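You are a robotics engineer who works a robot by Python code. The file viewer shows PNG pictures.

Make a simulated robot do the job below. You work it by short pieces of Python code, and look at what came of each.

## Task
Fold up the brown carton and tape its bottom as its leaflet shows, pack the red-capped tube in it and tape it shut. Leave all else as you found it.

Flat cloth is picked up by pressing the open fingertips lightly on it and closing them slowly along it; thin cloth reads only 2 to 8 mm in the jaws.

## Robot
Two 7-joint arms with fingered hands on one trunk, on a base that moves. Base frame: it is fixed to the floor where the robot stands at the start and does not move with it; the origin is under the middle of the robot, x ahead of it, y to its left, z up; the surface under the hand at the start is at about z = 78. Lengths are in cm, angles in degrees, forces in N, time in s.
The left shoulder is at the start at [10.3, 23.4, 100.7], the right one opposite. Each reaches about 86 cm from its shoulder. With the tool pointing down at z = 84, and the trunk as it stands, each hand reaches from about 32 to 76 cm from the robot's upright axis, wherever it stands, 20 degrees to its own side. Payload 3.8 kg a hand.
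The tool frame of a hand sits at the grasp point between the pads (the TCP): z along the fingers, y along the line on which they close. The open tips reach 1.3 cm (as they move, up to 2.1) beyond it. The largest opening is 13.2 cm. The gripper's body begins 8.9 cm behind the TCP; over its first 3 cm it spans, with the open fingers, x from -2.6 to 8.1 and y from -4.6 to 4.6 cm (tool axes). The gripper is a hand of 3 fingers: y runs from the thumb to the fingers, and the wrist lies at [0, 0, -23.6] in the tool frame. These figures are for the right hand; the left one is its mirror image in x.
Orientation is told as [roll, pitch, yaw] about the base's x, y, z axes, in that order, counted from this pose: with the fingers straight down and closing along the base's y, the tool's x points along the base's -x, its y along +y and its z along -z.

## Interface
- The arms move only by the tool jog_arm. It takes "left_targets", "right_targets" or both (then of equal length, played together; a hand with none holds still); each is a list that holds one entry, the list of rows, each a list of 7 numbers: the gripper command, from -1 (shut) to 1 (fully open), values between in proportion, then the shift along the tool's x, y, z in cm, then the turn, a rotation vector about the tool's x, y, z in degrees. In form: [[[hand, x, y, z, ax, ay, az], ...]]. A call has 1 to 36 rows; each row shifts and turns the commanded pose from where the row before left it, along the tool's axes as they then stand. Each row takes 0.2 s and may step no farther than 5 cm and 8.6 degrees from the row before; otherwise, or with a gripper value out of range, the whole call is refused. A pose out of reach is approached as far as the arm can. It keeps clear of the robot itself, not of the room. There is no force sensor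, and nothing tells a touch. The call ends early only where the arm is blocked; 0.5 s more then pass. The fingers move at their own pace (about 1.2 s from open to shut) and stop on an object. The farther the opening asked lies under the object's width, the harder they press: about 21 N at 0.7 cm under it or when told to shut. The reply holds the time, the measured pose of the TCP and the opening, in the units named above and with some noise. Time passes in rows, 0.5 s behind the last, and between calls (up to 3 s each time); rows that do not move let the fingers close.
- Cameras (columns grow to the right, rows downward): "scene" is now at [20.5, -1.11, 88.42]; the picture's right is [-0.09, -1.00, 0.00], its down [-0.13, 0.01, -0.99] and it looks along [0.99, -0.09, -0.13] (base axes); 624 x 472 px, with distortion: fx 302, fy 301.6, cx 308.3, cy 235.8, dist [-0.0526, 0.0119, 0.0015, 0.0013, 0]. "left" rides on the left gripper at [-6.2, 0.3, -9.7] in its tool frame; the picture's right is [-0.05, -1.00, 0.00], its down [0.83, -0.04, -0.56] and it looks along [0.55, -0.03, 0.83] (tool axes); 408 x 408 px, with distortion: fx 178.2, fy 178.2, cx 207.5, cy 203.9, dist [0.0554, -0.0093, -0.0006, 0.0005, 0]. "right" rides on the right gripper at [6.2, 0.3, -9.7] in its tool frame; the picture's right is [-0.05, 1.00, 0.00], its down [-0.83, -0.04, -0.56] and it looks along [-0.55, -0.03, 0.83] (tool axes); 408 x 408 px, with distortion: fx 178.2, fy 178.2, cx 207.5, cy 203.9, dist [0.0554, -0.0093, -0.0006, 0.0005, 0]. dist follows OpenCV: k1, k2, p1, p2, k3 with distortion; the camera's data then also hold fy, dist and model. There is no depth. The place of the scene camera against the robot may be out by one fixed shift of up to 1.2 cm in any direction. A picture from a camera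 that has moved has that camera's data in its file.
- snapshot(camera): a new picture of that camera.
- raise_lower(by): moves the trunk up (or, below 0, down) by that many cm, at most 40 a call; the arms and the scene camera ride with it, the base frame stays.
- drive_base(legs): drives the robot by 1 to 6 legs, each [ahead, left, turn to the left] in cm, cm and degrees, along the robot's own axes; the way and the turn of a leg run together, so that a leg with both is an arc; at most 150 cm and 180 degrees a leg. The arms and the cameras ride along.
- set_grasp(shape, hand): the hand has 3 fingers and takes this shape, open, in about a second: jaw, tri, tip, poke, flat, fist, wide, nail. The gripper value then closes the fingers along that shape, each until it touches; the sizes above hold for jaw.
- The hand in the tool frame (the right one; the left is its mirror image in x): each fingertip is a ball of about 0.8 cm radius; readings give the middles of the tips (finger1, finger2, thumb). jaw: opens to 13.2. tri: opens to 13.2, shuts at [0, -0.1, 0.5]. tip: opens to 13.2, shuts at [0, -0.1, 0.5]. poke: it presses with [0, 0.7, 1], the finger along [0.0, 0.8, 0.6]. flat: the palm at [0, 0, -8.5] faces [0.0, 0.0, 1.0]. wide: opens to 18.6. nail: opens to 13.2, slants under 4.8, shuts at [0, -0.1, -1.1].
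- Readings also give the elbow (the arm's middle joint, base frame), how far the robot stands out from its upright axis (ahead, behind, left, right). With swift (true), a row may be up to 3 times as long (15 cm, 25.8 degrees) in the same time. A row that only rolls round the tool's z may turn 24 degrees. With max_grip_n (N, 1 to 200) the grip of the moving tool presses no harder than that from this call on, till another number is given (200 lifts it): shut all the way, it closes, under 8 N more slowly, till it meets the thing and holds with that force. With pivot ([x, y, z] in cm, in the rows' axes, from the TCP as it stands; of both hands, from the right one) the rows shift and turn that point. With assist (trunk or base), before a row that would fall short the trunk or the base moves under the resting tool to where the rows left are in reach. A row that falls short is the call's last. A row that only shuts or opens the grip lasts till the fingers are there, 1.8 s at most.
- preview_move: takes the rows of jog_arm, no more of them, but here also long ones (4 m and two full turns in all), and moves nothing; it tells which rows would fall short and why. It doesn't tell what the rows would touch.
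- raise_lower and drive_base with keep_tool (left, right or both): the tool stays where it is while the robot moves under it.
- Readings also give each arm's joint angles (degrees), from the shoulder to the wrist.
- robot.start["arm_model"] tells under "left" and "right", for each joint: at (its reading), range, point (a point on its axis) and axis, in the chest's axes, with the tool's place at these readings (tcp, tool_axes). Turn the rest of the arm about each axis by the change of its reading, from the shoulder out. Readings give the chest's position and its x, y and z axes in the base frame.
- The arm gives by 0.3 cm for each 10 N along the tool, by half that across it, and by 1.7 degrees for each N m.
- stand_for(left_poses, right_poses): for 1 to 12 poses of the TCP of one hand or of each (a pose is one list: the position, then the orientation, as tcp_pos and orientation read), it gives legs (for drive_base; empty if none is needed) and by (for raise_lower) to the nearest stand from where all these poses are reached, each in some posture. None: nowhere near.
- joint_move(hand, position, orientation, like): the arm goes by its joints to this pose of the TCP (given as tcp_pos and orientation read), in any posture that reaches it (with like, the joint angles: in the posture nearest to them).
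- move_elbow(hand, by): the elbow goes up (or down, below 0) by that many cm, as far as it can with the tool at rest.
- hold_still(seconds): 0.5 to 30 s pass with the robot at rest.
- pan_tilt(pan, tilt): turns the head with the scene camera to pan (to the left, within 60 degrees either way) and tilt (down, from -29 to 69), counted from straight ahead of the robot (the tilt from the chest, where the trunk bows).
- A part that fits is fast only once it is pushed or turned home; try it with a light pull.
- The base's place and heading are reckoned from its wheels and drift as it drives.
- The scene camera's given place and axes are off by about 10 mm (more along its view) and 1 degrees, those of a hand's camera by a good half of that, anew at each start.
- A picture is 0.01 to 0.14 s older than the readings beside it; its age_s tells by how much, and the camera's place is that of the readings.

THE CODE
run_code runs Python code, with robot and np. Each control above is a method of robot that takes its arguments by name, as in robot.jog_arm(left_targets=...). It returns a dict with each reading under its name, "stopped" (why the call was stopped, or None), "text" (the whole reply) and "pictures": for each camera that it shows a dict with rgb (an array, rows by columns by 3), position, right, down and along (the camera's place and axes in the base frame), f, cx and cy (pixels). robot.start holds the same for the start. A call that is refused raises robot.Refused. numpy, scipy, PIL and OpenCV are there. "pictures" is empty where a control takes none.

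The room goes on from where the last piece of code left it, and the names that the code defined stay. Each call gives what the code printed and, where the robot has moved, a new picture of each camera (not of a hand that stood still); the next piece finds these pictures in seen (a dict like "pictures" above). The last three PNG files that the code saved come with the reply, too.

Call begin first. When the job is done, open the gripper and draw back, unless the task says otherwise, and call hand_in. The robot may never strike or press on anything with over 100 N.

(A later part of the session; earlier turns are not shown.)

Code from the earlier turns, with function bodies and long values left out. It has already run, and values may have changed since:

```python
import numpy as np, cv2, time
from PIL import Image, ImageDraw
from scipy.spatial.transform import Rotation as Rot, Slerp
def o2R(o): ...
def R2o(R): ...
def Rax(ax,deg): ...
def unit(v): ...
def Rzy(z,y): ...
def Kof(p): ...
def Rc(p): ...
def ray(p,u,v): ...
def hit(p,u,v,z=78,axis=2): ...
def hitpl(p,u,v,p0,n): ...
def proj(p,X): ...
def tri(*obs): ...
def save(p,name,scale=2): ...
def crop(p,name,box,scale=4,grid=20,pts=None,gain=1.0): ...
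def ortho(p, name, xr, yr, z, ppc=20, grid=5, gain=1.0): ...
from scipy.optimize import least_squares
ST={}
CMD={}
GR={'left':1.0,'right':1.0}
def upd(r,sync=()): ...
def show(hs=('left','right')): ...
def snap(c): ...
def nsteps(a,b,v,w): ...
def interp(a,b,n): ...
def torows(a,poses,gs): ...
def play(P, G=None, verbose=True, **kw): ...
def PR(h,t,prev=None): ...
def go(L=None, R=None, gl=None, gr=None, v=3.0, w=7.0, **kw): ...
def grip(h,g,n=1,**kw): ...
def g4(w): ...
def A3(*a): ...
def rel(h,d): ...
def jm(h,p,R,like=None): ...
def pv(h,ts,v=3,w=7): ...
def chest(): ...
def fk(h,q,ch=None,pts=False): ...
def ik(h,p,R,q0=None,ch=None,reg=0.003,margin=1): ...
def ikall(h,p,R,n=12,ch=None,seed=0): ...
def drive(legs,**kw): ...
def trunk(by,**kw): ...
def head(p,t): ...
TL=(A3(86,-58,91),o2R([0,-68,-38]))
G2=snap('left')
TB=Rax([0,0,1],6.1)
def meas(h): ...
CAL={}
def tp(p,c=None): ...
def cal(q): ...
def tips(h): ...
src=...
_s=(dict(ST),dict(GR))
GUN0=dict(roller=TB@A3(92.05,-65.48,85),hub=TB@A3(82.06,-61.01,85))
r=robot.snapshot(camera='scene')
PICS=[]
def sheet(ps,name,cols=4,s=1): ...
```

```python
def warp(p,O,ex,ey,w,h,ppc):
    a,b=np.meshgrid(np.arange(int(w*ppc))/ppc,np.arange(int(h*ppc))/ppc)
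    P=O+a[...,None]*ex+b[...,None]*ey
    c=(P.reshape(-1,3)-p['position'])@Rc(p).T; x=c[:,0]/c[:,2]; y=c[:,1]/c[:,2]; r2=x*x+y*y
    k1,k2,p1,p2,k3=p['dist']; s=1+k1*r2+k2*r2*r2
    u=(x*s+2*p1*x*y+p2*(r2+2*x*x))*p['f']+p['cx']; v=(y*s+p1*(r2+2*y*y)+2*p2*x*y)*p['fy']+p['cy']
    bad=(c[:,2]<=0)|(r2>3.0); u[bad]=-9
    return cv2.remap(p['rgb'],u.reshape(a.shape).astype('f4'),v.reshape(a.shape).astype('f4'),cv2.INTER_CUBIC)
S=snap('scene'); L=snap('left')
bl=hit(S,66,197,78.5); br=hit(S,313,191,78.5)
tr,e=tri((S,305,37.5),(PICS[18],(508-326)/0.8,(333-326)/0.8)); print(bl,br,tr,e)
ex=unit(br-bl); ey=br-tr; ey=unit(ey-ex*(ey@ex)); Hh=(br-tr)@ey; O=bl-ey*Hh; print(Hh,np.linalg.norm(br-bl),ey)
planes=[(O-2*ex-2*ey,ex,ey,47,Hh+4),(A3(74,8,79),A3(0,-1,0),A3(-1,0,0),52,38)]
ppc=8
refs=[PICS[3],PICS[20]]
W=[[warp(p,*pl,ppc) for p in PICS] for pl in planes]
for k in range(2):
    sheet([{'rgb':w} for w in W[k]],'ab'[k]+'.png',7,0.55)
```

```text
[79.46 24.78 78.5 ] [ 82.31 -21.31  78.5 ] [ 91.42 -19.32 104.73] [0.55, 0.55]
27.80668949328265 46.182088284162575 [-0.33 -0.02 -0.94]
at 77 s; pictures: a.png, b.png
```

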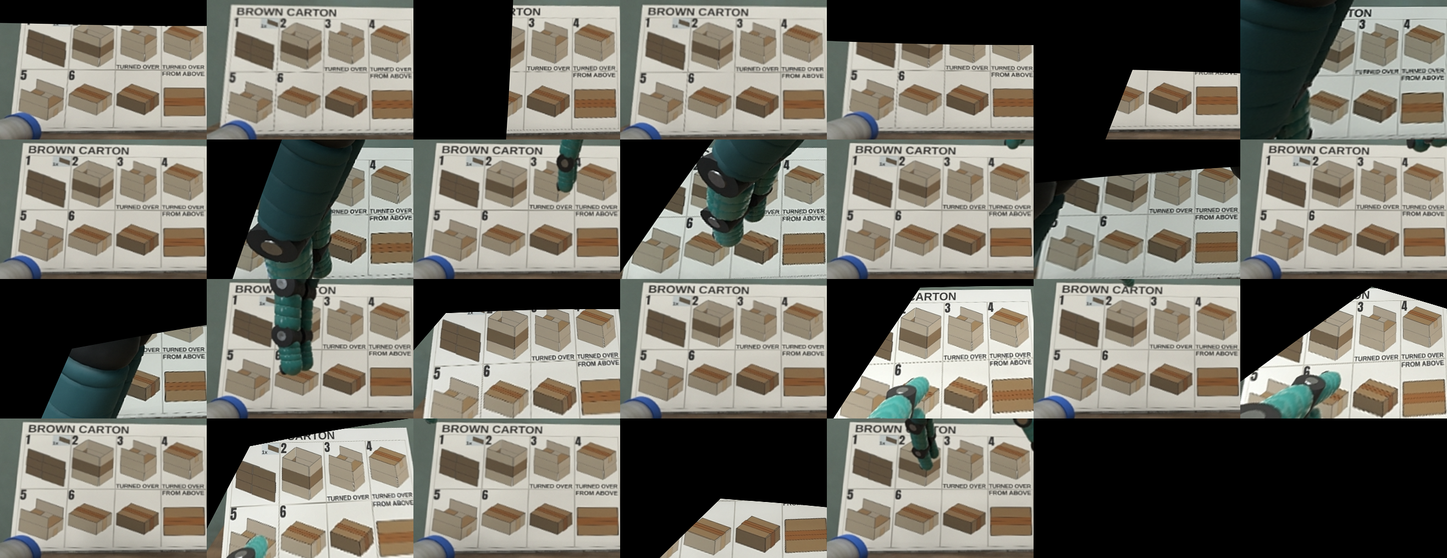

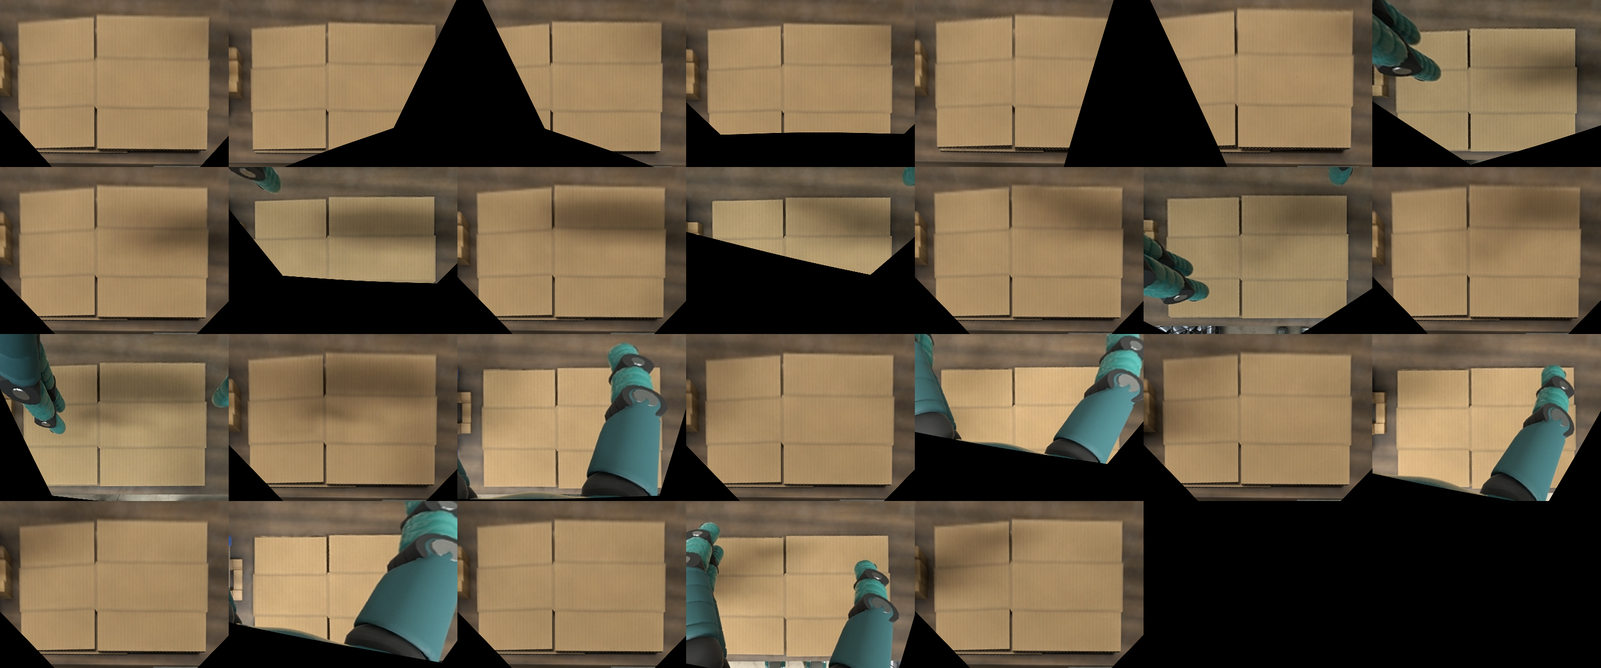

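```python
old6=PICS[:6]; new6=[]
for p,t in [(0,32),(20,15),(-20,15),(0,10),(25,35),(-15,40)]:
    head(p,t); upd(robot.hold_still(seconds=1)); new6.append(snap('scene'))
head(0,25)
PICS[:6]=new6
def gray(w): return cv2.GaussianBlur(cv2.cvtColor(w,cv2.COLOR_RGB2GRAY).astype('f4'),(0,0),1.2)
def match_all(planes,pts_list,refidx,hs=20,sr=26,thr=0.86):
    obs=[];X0=[]
    for pl,pts,ri in zip(planes,pts_list,refidx):
        Ws=[gray(warp(p,*pl,ppc)) for p in PICS]; Ws=[np.pad(w,60) for w in Ws]
        for (a,b) in pts:
            ia,ib=int(a*ppc)+60,int(b*ppc)+60; T=Ws[ri][ib-hs:ib+hs+1,ia-hs:ia+hs+1]
            if T.min()<1 or T.std()<3: continue
            o=[]
            for i,w in enumerate(Ws):
                sub=w[ib-hs-sr:ib+hs+sr+1,ia-hs-sr:ia+hs+sr+1]
                m=cv2.matchTemplate(sub,T,cv2.TM_CCOEFF_NORMED); _,mx,_,(x,y)=cv2.minMaxLoc(m)
                if mx<thr or x in(0,2*sr) or y in (0,2*sr): continue
                dx=0.5*(m[y,x-1]-m[y,x+1])/(m[y,x-1]-2*mx+m[y,x+1]); dy=0.5*(m[y-1,x]-m[y+1,x])/(m[y-1,x]-2*mx+m[y+1,x])
                P=pl[0]+pl[1]*(ia-60+x+dx-sr)/ppc+pl[2]*(ib-60+y+dy-sr)/ppc
                o.append((i,proj(PICS[i],P)[0]))
            if len(o)>=5:
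                for i,uv in o: obs.append((len(X0),i,uv))
                X0.append(pl[0]+pl[1]*a+pl[2]*b)
    return obs,np.array(X0)
crop({'rgb':warp(PICS[16],*planes[1],ppc)},'a.png',(0,0,416,304),3,grid=16)
```

```text
at 92 s; pictures: scene, a.png
```

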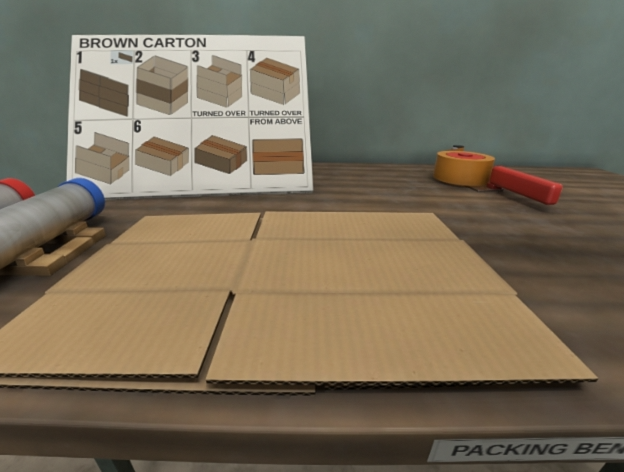

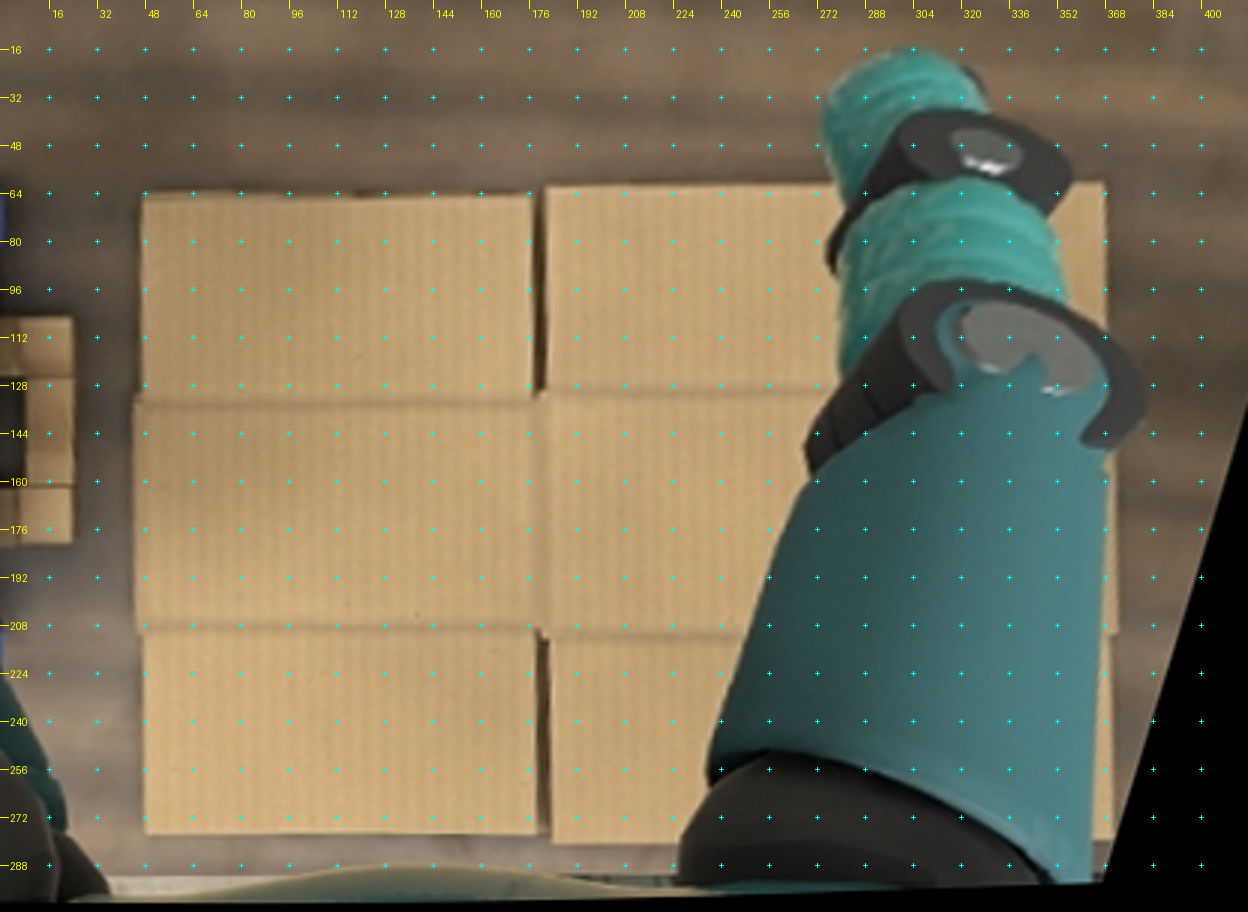

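```python
from scipy.sparse import lil_matrix
planes[1]=(A3(74,8,79.3),A3(0,-1,0),A3(-1,0,0),52,38)
cp=[(x/8,y/8) for x,y in[(47,65),(180,64),(368,61),(180,131),(180,211),(48,277),(181,279),(370,279),(46,134),(46,209),(371,130),(371,211)]]
lp=[(a,b) for a in np.arange(7,44,4.5) for b in np.arange(5,27,4.2)]
def runBA(obs,X0):
    cams=['scene','left','right']; nP=len(PICS)
    raw=[p['raw'] for p in PICS]; ci=np.array([cams.index(p['cam']) for p in PICS])
    pi=np.array([o[0] for o in obs]); ii=np.array([o[1] for o in obs])
    nuv=np.array([cv2.undistortPointsIter(o[2].reshape(1,1,2),Kof(PICS[o[1]]),np.array(PICS[o[1]]['dist']),None,None,(3,100,1e-9))[0,0] for o in obs]); ff=np.array([PICS[i]['f'] for i in ii])
    def f(x):
        c=x[:18].reshape(3,6); sh=x[18:21]; e=x[21:21+6*nP].reshape(nP,6); X=x[21+6*nP:].reshape(-1,3)
        Ps=np.array([raw[i][0]+raw[i][1].T@(c[ci[i],:3]+e[i,:3])+(sh if ci[i]==0 else 0) for i in range(nP)])
        Ms=Rot.from_rotvec(c[ci,3:]+e[:,3:]).as_matrix()@np.array([r[1] for r in raw])
        q=np.einsum('nij,nj->ni',Ms[ii],X[pi]-Ps[ii]); r=(q[:,:2]/q[:,2:]-nuv)*ff[:,None]/0.6
        return np.r_[r.ravel(),(c[:,:3]/A3(1,.6,.6)[:,None]).ravel(),(c[:,3:]/0.017).ravel(),sh/0.6,(e[:,:3]/0.06).ravel(),(e[:,3:]/0.002).ravel()]
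    x0=np.r_[np.zeros(21+6*nP),X0.ravel()]
    s=least_squares(f,x0,loss='soft_l1',x_scale='jac',max_nfev=30)
    r=s.fun[:2*len(obs)].reshape(-1,2)*0.6
    print('n',len(obs),'median px',np.median(np.linalg.norm(r,axis=1)))
    c=s.x[:18].reshape(3,6)
    for k in range(3): print(cams[k],c[k,:3],np.degrees(c[k,3:]))
    print('shift',s.x[18:21])
    return c,s.x[18:21],s.x[21+6*nP:].reshape(-1,3)
obs,X0=match_all(planes,[lp,cp[:]],[3,14]); 
c,sh,X=runBA(obs,X0)
print(X[-12:])
```

```text
n 1147 median px 0.25041782378456456
scene [-0.03  0.08  0.26] [0.09 0.01 0.04]
left [-0.61 -1.34 -0.94] [-0.32 -0.04 -0.27]
right [ 0.19  0.08 -0.17] [ 0.39  0.21 -0.29]
shift [-0.02  0.02 -0.08]
[[ 88.38 -15.75  93.85]
 [ 86.69 -15.86  89.96]
 [ 84.37 -15.06  86.12]
 [ 81.74 -15.49  82.6 ]
 [ 66.13 -14.2   79.59]
 [ 66.42 -37.66  79.53]
 [ 57.86 -14.12  79.45]
 [ 47.95 -14.09  79.32]
 [ 39.27 -16.97  81.31]
 [ 39.94 -39.4   78.4 ]
 [ 57.95 -38.24  79.3 ]
 [ 48.   -38.45  79.07]]
at 92 s; pictures: none, as the robot has not moved
```

```python
def circ(p,name,box,scale,C,rad,cols=((255,0,255),(255,255,0)),ps=None):
    x0,y0,x1,y1=box
    im=Image.fromarray(p['rgb']).crop(box).resize((int((x1-x0)*scale),int((y1-y0)*scale)),Image.BICUBIC); d=ImageDraw.Draw(im)
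    for q,col in zip(ps or [p],cols):
        for X in C:
            n=unit(X-q['position']); a=unit(np.cross(n,[0.1,0.2,1])); b=np.cross(n,a)
            uv=proj(q,[X+rad*(a*np.cos(t)+b*np.sin(t)) for t in np.linspace(0,2*np.pi,30)])
            d.line([tuple(x) for x in (uv+.5-[x0,y0])*scale],fill=col)
    im.save(name)
Lp=snap('left'); Rp=snap('right')
CAL.update(scene=c[0],left=c[1],right=c[2])
circ(Lp,'a.png',(40,140,380,280),4,tips('left'),0.8,ps=[Lp,cal(dict(Lp))])
circ(Rp,'b.png',(40,140,380,280),4,tips('right'),0.8,ps=[Rp,cal(dict(Rp))])
q=dict(PICS[15]); P,R=q['R']
circ(q,'c.png',(150,0,600,200),3,P+np.array(ST['right_fingertips'])@R.T,0.8,ps=[q,cal(dict(q))])
```

```text
at 92 s; pictures: a.png, b.png, c.png
```

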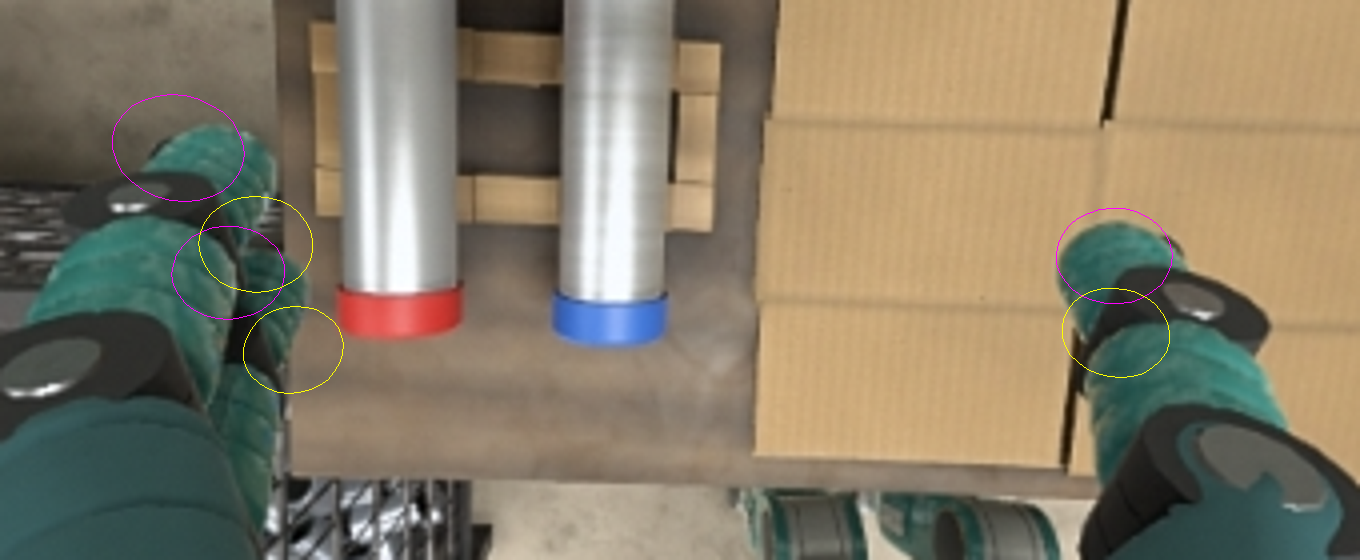

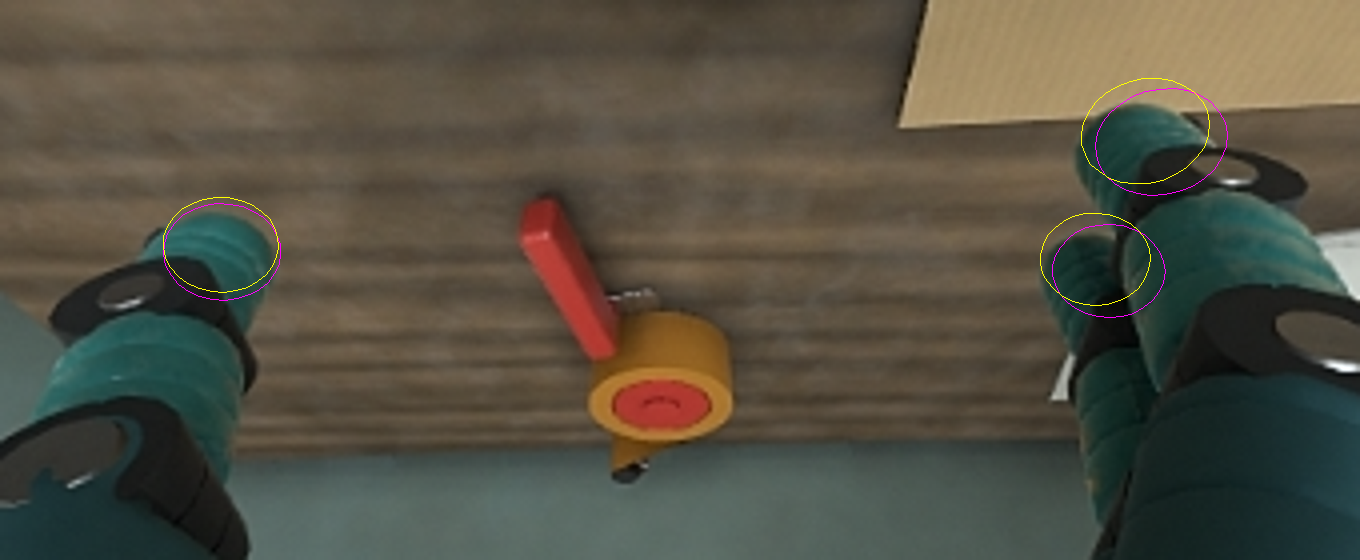

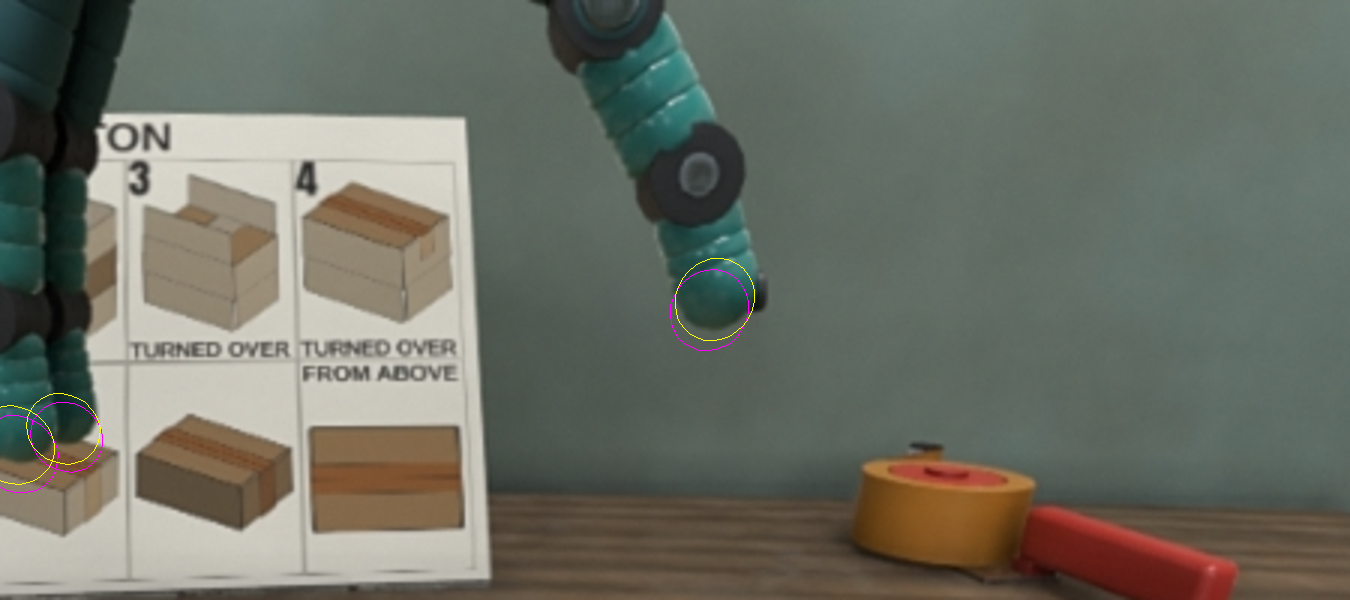

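```python
CAL.clear()
go(L=(A3(55,-6,90),o2R([0,-25,0])),R=(A3(52,-36,90),o2R([0,-15,0])))
upd(robot.hold_still(seconds=1)); S=snap('scene'); TS=np.r_[tips('left'),tips('right')]
circ(S,'a.png',(0,100,624,300),2.6,TS,0.75); print(proj(S,TS))
PICS+= [snap('left'),snap('right')]
```

```text
L p [54.82 -6.01 90.05] z [ 0.42  0.   -0.91] y [0.01 1.   0.  ] w 13.19 err [-0.18 -0.01  0.05] [ 0.2 -0.  -0.3] q [102.9, 67.8, -69.0, 128.5, -111.0, 86.1, -5.0]
R p [ 52.   -35.88  90.02] z [ 0.26  0.   -0.97] y [-0.  1.  0.] w 13.18 err [-0.    0.12  0.02] [0.1 0.  0.1] q [107.7, 70.6, -72.9, 127.2, 82.1, -84.1, -7.9]
[[ 81.64 149.72]
 [ 69.42 165.42]
 [231.68 154.82]
 [410.32 169.94]
 [403.82 157.03]
 [580.19 164.82]]
at 95 s; pictures: scene, right, left, a.png
```

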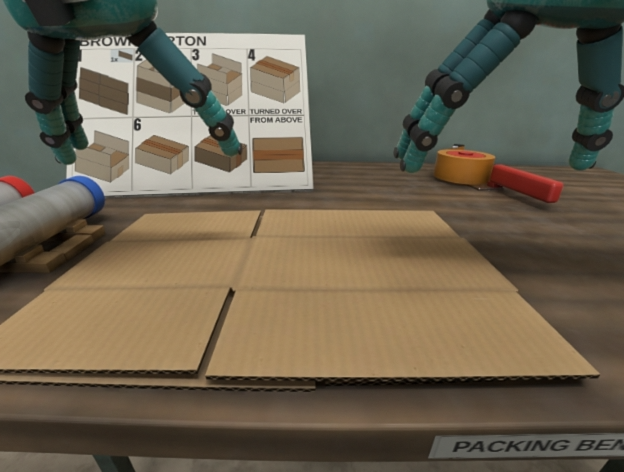

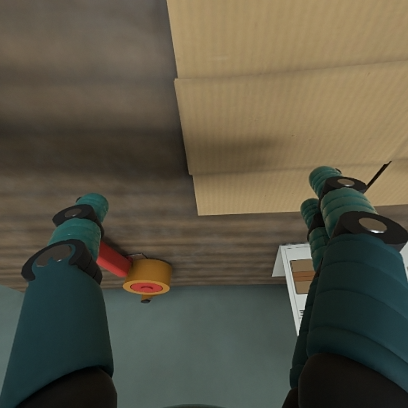

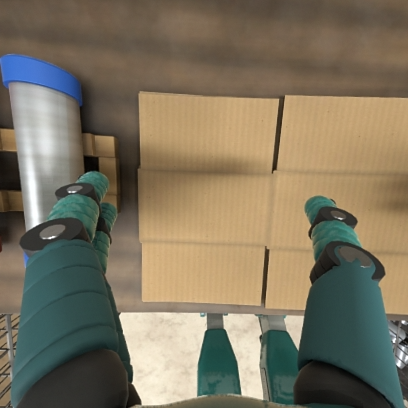

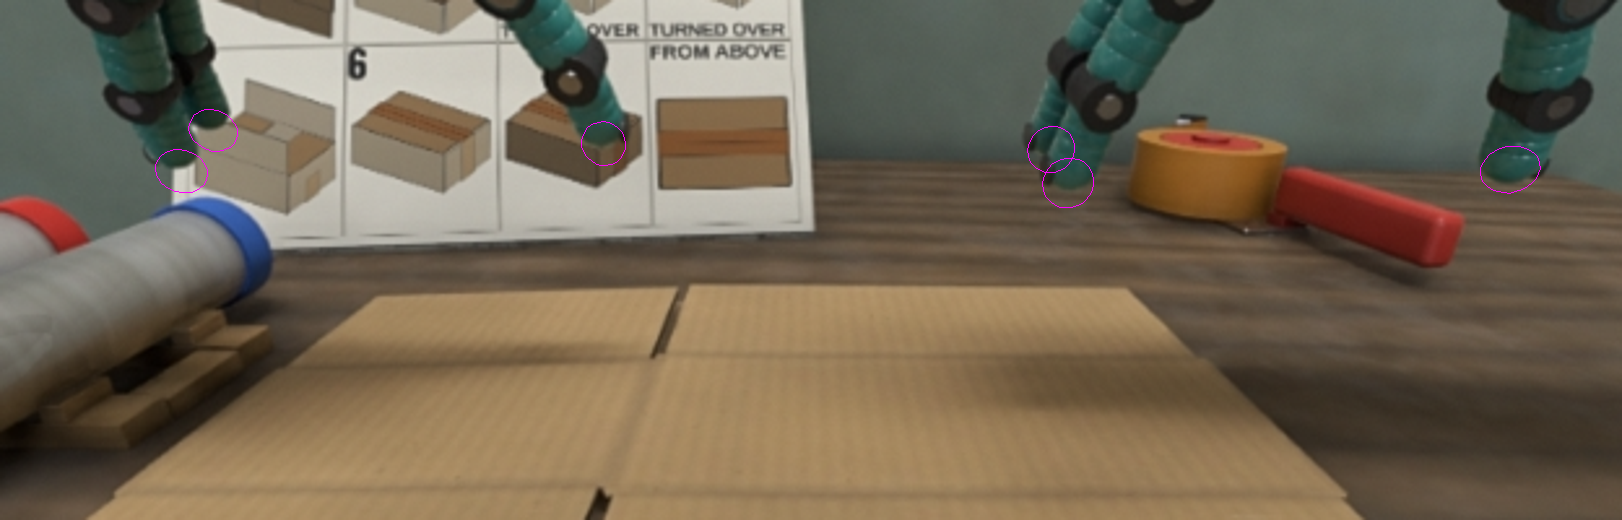

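```python
PICS+=[S]; iL,iR,iS=len(PICS)-3,len(PICS)-2,len(PICS)-1
def tipsof(q,h): P,R=q[h[0].upper()]; return P+np.array(ST[h+'_fingertips'])@R.T
FIX=[]
for X_,uv in zip(tipsof(PICS[iL],'left'),[(93.3,184.0),(103.3,213.3),(319.5,207)]): FIX.append((iL,X_,uv))
for X_,uv in zip(tipsof(PICS[iR],'right'),[(324,178.3),(312.5,210),(93.3,204.5)]): FIX.append((iR,X_,uv))
for X_,uv in zip(TS,[(79.9,140.3),(66,154.1),(231.8,146.4),(411,163.3),(404.1,151),(581.4,160.3)]): FIX.append((iS,X_,uv))
def runBA(obs,X0,FIX,wf=1.0):
    cams=['scene','left','right']; nP=len(PICS)
    raw=[p['raw'] for p in PICS]; ci=np.array([cams.index(p['cam']) for p in PICS])
    al=list(obs)+[(len(X0)+k,i,np.array(uv,float)) for k,(i,_,uv) in enumerate(FIX)]; XF=np.array([x for _,x,_ in FIX])
    pi=np.array([o[0] for o in al]); ii=np.array([o[1] for o in al])
    nuv=np.array([cv2.undistortPointsIter(o[2].reshape(1,1,2),Kof(PICS[o[1]]),np.array(PICS[o[1]]['dist']),None,None,(3,100,1e-9))[0,0] for o in al]); ff=np.array([PICS[i]['f'] for i in ii]); ff[len(obs):]*=wf
    def f(x):
        c=x[:18].reshape(3,6); sh=x[18:21]; e=x[21:21+6*nP].reshape(nP,6); X=np.r_[x[21+6*nP:].reshape(-1,3),XF]
        Ps=np.array([raw[i][0]+raw[i][1].T@(c[ci[i],:3]+e[i,:3])+(sh if ci[i]==0 else 0) for i in range(nP)])
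        Ms=Rot.from_rotvec(c[ci,3:]+e[:,3:]).as_matrix()@np.array([r[1] for r in raw])
        q=np.einsum('nij,nj->ni',Ms[ii],X[pi]-Ps[ii]); r=(q[:,:2]/q[:,2:]-nuv)*ff[:,None]/0.6
        r[:len(obs)]=r[:len(obs)]/np.sqrt(1+(r[:len(obs)]**2).sum(1,keepdims=True)/4)
        return np.r_[r.ravel(),(c[:,:3]/A3(1,.6,.6)[:,None]).ravel(),(c[:,3:]/0.017).ravel(),sh/0.6,(e[:,:3]/0.05).ravel(),(e[:,3:]/0.002).ravel()]
    x0=np.r_[np.zeros(21+6*nP),X0.ravel()]
    s=least_squares(f,x0,x_scale='jac',max_nfev=60)
    r=s.fun[:2*len(al)].reshape(-1,2)*0.6
    print('n',len(obs),'median px',np.median(np.linalg.norm(r,axis=1)),s.nfev,s.status); print(r[len(obs):].T/wf)
    c=s.x[:18].reshape(3,6)
    for k in range(3): print(cams[k],c[k,:3],np.degrees(c[k,3:]))
    print('shift',s.x[18:21]); print('e',np.abs(s.x[21:21+6*nP].reshape(nP,6)).max(0))
    return c,s.x[18:21],s.x[21+6*nP:].reshape(-1,3)
c,sh,X=runBA(obs,X0,FIX,0.6); print(X[-8:])
```

```text
n 1147 median px 0.1287677299229834 30 2
[[-0.12  0.68 -0.67  0.14 -0.48 -0.79 -1.07  0.46 -0.89  0.22  0.63  0.48]
 [-0.62 -0.25  1.01 -0.11 -0.05  0.13 -0.21  1.68  0.16 -0.24 -0.68 -0.28]]
scene [-0.38 -0.05  0.98] [ 0.51 -0.23  0.39]
left [-0.29 -0.13 -0.31] [-0.49 -0.34 -0.28]
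right [ 0.29 -0.09 -0.05] [-0.49  0.23 -0.01]
shift [-0.84 -0.33 -0.06]
e [0.04 0.04 0.04 0.   0.   0.  ]
[[ 65.32 -14.42  79.38]
 [ 65.73 -37.62  79.43]
 [ 57.15 -14.38  79.3 ]
 [ 47.31 -14.36  79.3 ]
 [ 38.89 -14.43  79.31]
 [ 38.78 -38.    79.37]
 [ 57.42 -38.21  79.25]
 [ 47.28 -38.18  79.28]]
at 95 s; pictures: none, as the robot has not moved
```

```python
CAL.update(scene=c[0],left=c[1],right=c[2]); SH=sh.copy()
def cal(q):
    c=q['cam']
    if c in CAL:
        x=CAL[c]; P,M=q['raw']; q['position']=P+M.T@x[:3]+(SH if c=='scene' else 0); M2=Rot.from_rotvec(x[3:6]).as_matrix()@M
        q['right'],q['down'],q['along']=M2
    return q
for p in PICS: cal(p)
def sn(c): return tp(seen[c],c)
S=PICS[-1]
crop(S,'a.png',(0,330,330,420),5,grid=10,gain=1.3); crop(S,'b.png',(294,330,624,420),5,grid=10,gain=1.3)
ortho(PICS[14],'c.png',(34,72),(-43,8),79.3,ppc=26)
```

```text
at 95 s; pictures: a.png, b.png, c.png
```

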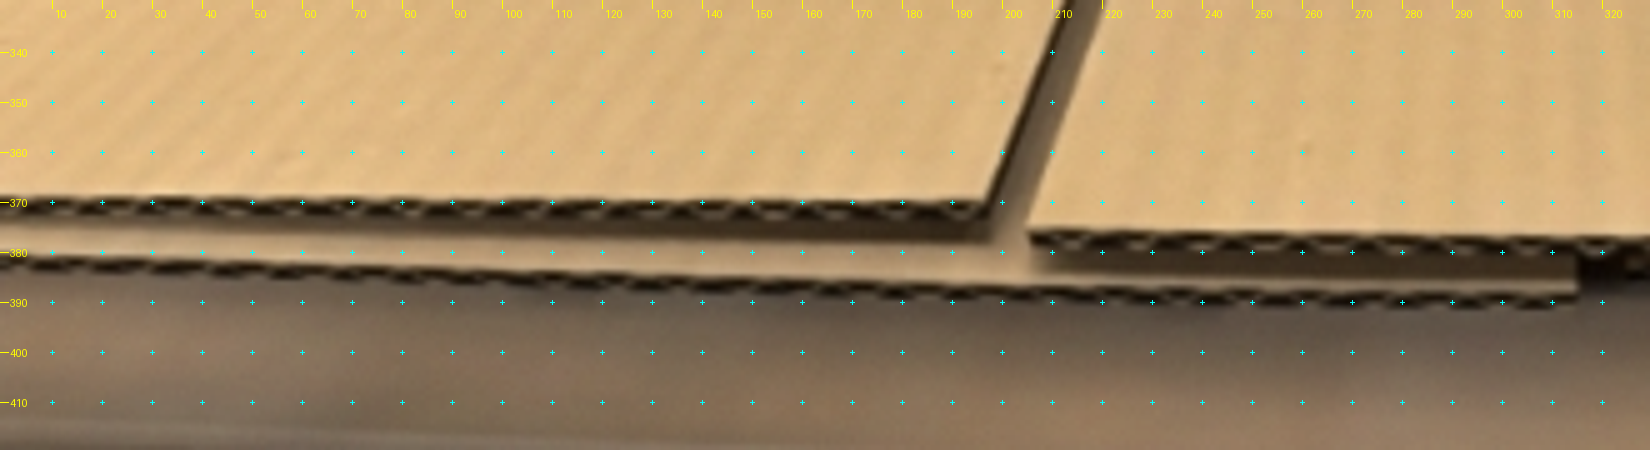

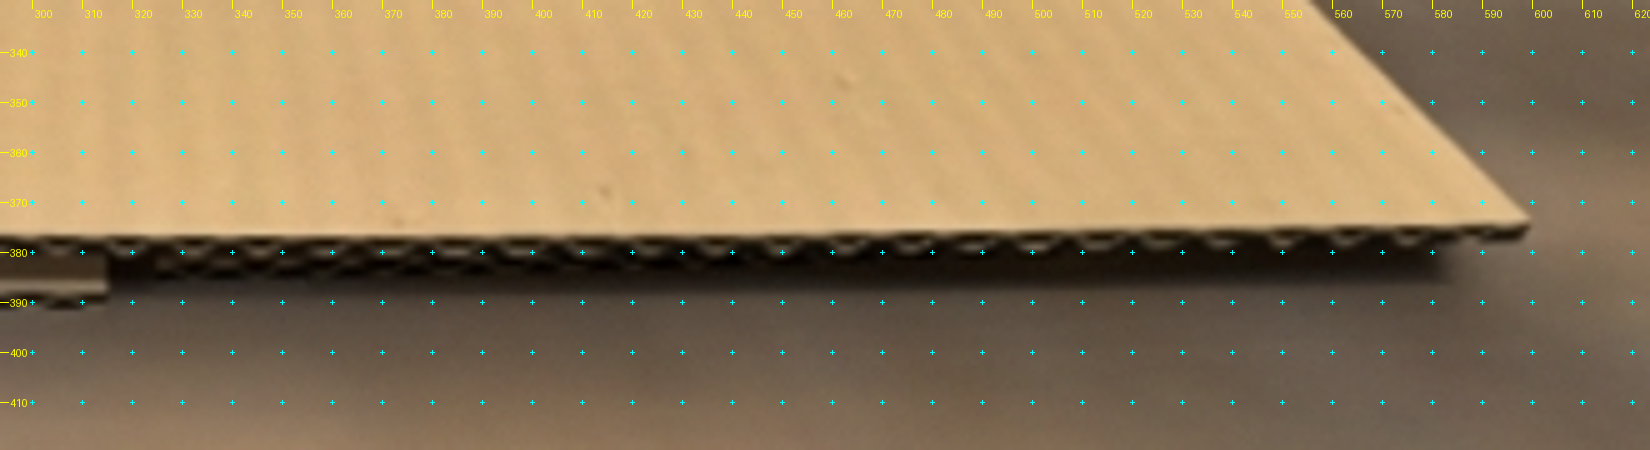

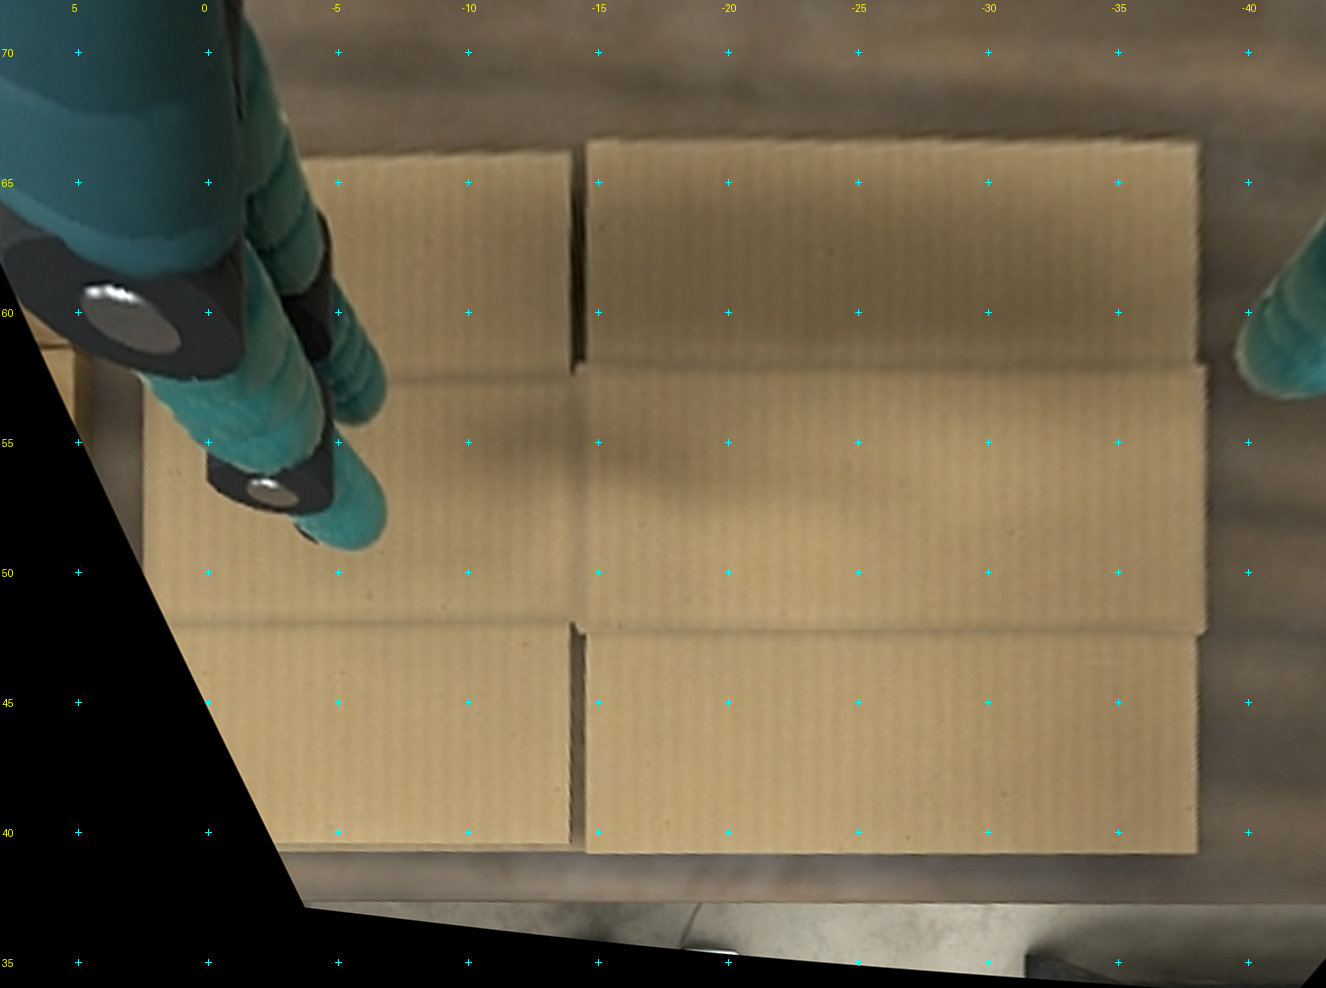

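```python
DOWN=o2R([0,0,0])
go(R=[(A3(50,-50,90),DOWN),(A3(50,-50,81),DOWN)],gr=-1)
grip('right',-1)
print(ST['right_fingertips'])
for z in [80.2,79.8,79.6,79.4,79.2,79.0,78.8]:
    go(R=A3(50,-50,z),verbose=False); p,R=meas('right'); print(z,p,tips('right')[:,2],ST['right_width'],ST['right_fingertips'])
    if p[2]-z>0.35: break
grip('right',-1,n=2); print(ST['right_fingertips'])
go(R=A3(50,-50,82))
```

```text
R p [ 50.04 -49.9   81.01] z [-0.  0. -1.] y [-0.  1.  0.] w 9.1 err [0.04 0.1  0.01] [0.1 0.2 0.1] q [91.4, 85.3, -77.7, 117.3, 88.8, -73.8, -36.3]
R p [ 50.03 -49.9   81.01] z [-0.  0. -1.] y [-0.  1.  0.] w 7.26 err [0.03 0.1  0.01] [0.1 0.2 0.1] q [91.4, 85.3, -77.7, 117.4, 88.8, -73.8, -36.2]
[[1.17, 4.13, 0.47], [-1.2, 4.04, 0.53], [0.01, -4.69, 0.44]]
80.2 [ 50.06 -50.03  80.1 ] [79.51 79.55 79.6 ] 5.06 [[1.23, 3.03, 0.6], [-1.21, 3.06, 0.55], [-0.03, -3.75, 0.49]]
79.8 [ 50.   -49.97  79.81] [79.18 79.17 79.32] 2.12 [[1.24, 1.59, 0.64], [-1.13, 1.62, 0.64], [-0.06, -2.48, 0.49]]
79.6 [ 50.04 -50.09  79.46] [78.95 78.91 79.07] 0.0 [[1.22, 0.43, 0.52], [-1.19, 0.46, 0.55], [0.0, -1.11, 0.39]]
79.4 [ 50.09 -49.98  79.22] [78.87 78.96 79.  ] 0.0 [[1.16, 0.05, 0.35], [-1.2, 0.08, 0.26], [0.05, -0.21, 0.22]]
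79.2 [ 50.1  -49.97  79.2 ] [78.85 78.94 78.98] 0.0 [[1.16, 0.05, 0.35], [-1.2, 0.08, 0.26], [0.05, -0.21, 0.22]]
79.0 [ 50.1  -49.97  79.19] [78.92 78.81 78.97] 0.0 [[1.26, 0.06, 0.27], [-1.13, 0.01, 0.38], [0.05, -0.21, 0.22]]
78.8 [ 50.1  -49.96  79.18] [78.91 78.8  78.96] 0.0 [[1.26, 0.06, 0.27], [-1.13, 0.01, 0.38], [0.05, -0.21, 0.22]]
R p [ 50.1  -49.96  79.18] z [ 0.  0. -1.] y [-0.  1.  0.] w 0.0 err [0.1  0.04 0.38] [ 0.  -0.1  0.2] q [89.5, 84.1, -78.3, 116.6, 86.6, -72.2, -35.8]
[[1.26, 0.06, 0.27], [-1.13, 0.01, 0.38], [0.05, -0.21, 0.22]]
R p [ 49.97 -49.96  81.86] z [-0.  0. -1.] y [-0.01  1.    0.  ] w 0.0 err [-0.03  0.04 -0.14] [0.1 0.  0.3] q [91.6, 85.8, -76.3, 117.7, 89.7, -75.1, -36.3]
at 103 s; pictures: scene, right
```

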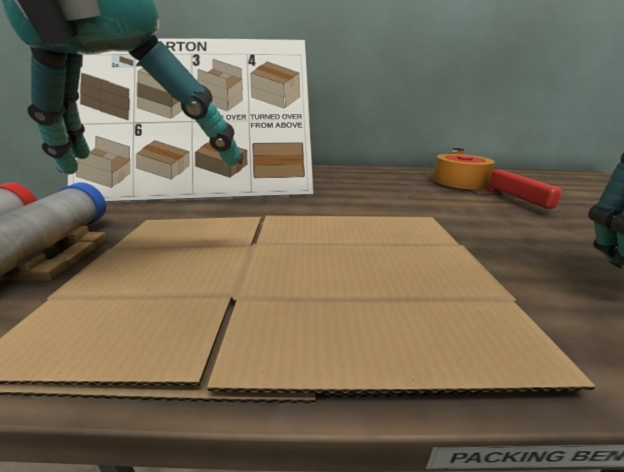

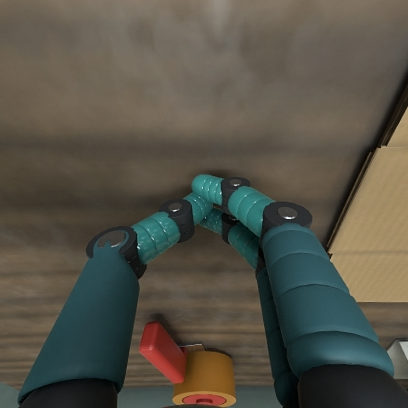

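```python
ZT=78.05
go(R=(A3(50,-66,95),o2R([20,0,0])),verbose=False)
t0=ST['t']; grip('left',-1); print(ST['t']-t0,ST['left_fingertips'])
go(L=[(A3(52.9,0.6,88),DOWN),(A3(52.9,0.6,81),DOWN)]); print(ST['left_fingertips'])
def touch(h,d,step=0.15,maxd=3,thr=0.25,verbose=True):
    d=unit(d); e0=(meas(h)[0]-CMD[h][0])@d; tr=[]
    for i in range(int(round(maxd/step))):
        if not go(**{h[0].upper():rel(h,d*step)},verbose=False): break
        e=-((meas(h)[0]-CMD[h][0])@d); tr.append(round(e,2))
        if e>thr: break
    if verbose: print('touch',tr,meas(h)[0])
touch('left',[0,0,-1],maxd=1.65,thr=0.12)
print(tips('left'))
```

```text
L p [54.9  -5.87 90.09] z [ 0.42 -0.   -0.91] y [0.01 1.   0.  ] w 0.01 err [-0.1   0.13  0.09] [ 0.1  0.1 -0.4] q [101.3, 67.2, -69.8, 128.0, -112.2, 85.3, -5.0]
5.5 [[-1.25, 0.21, 0.42], [1.24, 0.21, 0.42], [0.0, -0.49, 0.29]]
L p [52.78  0.62 81.22] z [ 0. -0. -1.] y [ 0.  1. -0.] w 0.01 err [-0.12  0.02  0.22] [-0.1 -0.1 -0. ] q [92.8, 70.2, -72.8, 112.0, -93.8, 80.9, -26.7]
[[-1.15, 0.15, 0.33], [1.17, 0.1, 0.36], [0.04, -0.34, 0.19]]
touch [np.float64(0.14)] [52.79  0.74 80.99]
[[53.94  0.89 80.66]
 [51.62  0.84 80.63]
 [52.75  0.4  80.8 ]]
at 113 s; pictures: scene, right, left
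```

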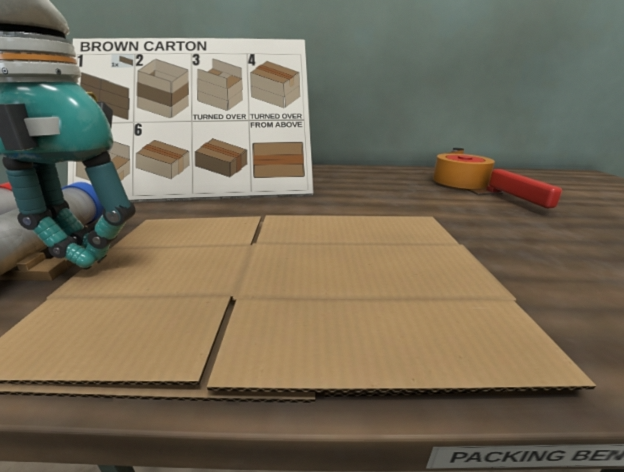

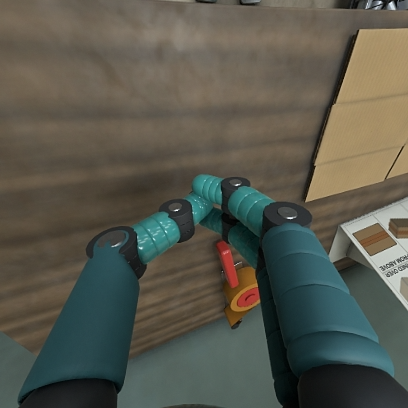

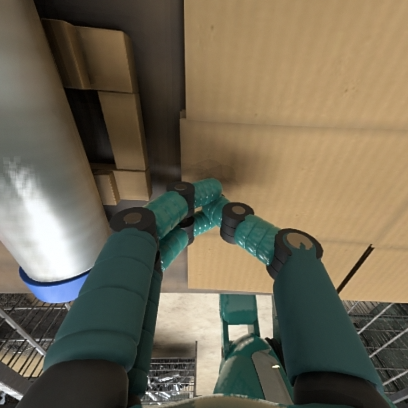

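```python
def touch(h,d,step=0.15,maxd=3,thr=0.3,verbose=True):
    d=unit(d); tr=[]; ms=[]
    for i in range(int(round(maxd/step))):
        if not go(**{h[0].upper():rel(h,d*step)},verbose=False): break
        e=-float((meas(h)[0]-CMD[h][0])@d); tr.append(round(e,2)); ms.append(meas(h)[0]@d)
        if e>thr and len(ms)>1 and ms[-1]-ms[-2]<step*0.5: break
    if verbose: print('touch',tr,meas(h)[0])
go(L=A3(52.9,0.6,80.4),verbose=False)
touch('left',[0,0,-1],maxd=1.05,thr=0.2); print(tips('left'))
go(L=rel('left',[0,-4,0]),v=1)
```

```text
touch [0.16, 0.19, -0.01, 0.14, 0.26] [52.93  0.67 79.91]
[[54.08  0.82 79.58]
 [51.76  0.77 79.55]
 [52.89  0.33 79.72]]
L p [52.88 -3.31 80.19] z [ 0.01  0.   -1.  ] y [-0.  1.  0.] w 0.01 err [-0.02  0.09  0.54] [ 0.1 -0.3  0.2] q [93.4, 63.6, -73.3, 110.4, -96.1, 82.0, -21.8]
at 117 s; pictures: scene, left
```

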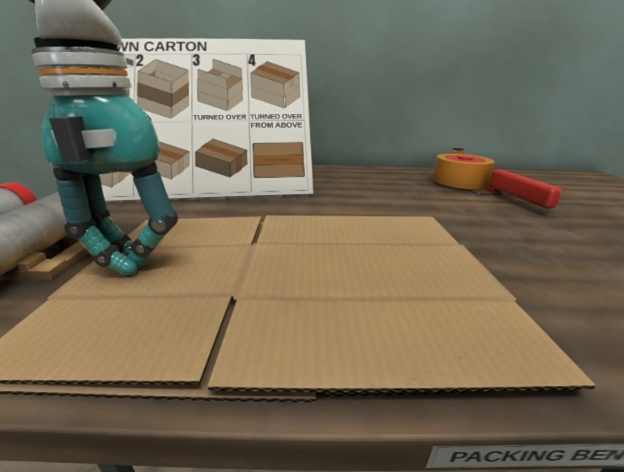

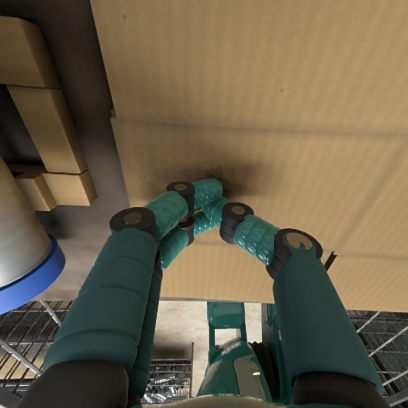

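```python
S=snap('scene'); crop(S,'a.png',(0,200,330,420),4,grid=10,gain=1.3)
print(ST['left_fingertips'],tips('left'))
go(L=rel('left',[0,0,0.3])); go(L=rel('left',[0,0,0.3]));go(L=rel('left',[0,0,0.5]))
S2=snap('scene'); crop(S2,'b.png',(0,200,330,420),4,grid=10,gain=1.3)
```

```text
[[-1.15, 0.15, 0.33], [1.17, 0.1, 0.36], [0.04, -0.34, 0.19]] [[54.03 -3.15 79.87]
 [51.71 -3.21 79.82]
 [52.84 -3.65 80.  ]]
L p [52.88 -3.31 80.2 ] z [ 0.  0. -1.] y [-0.  1.  0.] w 0.01 err [-0.02  0.09  0.25] [ 0.1 -0.1  0. ] q [93.5, 63.6, -73.2, 110.4, -96.0, 82.0, -21.9]
L p [52.81 -3.41 80.34] z [ 0.  0. -1.] y [-0.  1.  0.] w 0.01 err [-0.09 -0.01  0.09] [ 0.  -0.1  0. ] q [93.6, 63.7, -73.1, 110.6, -95.8, 82.1, -21.8]
L p [52.81 -3.42 80.96] z [ 0.  0. -1.] y [-0.  1.  0.] w 0.01 err [-0.09 -0.02  0.21] [ 0.  -0.2  0. ] q [94.0, 64.0, -72.8, 110.9, -95.3, 82.6, -21.7]
at 119 s; pictures: scene, left, a.png, b.png
```

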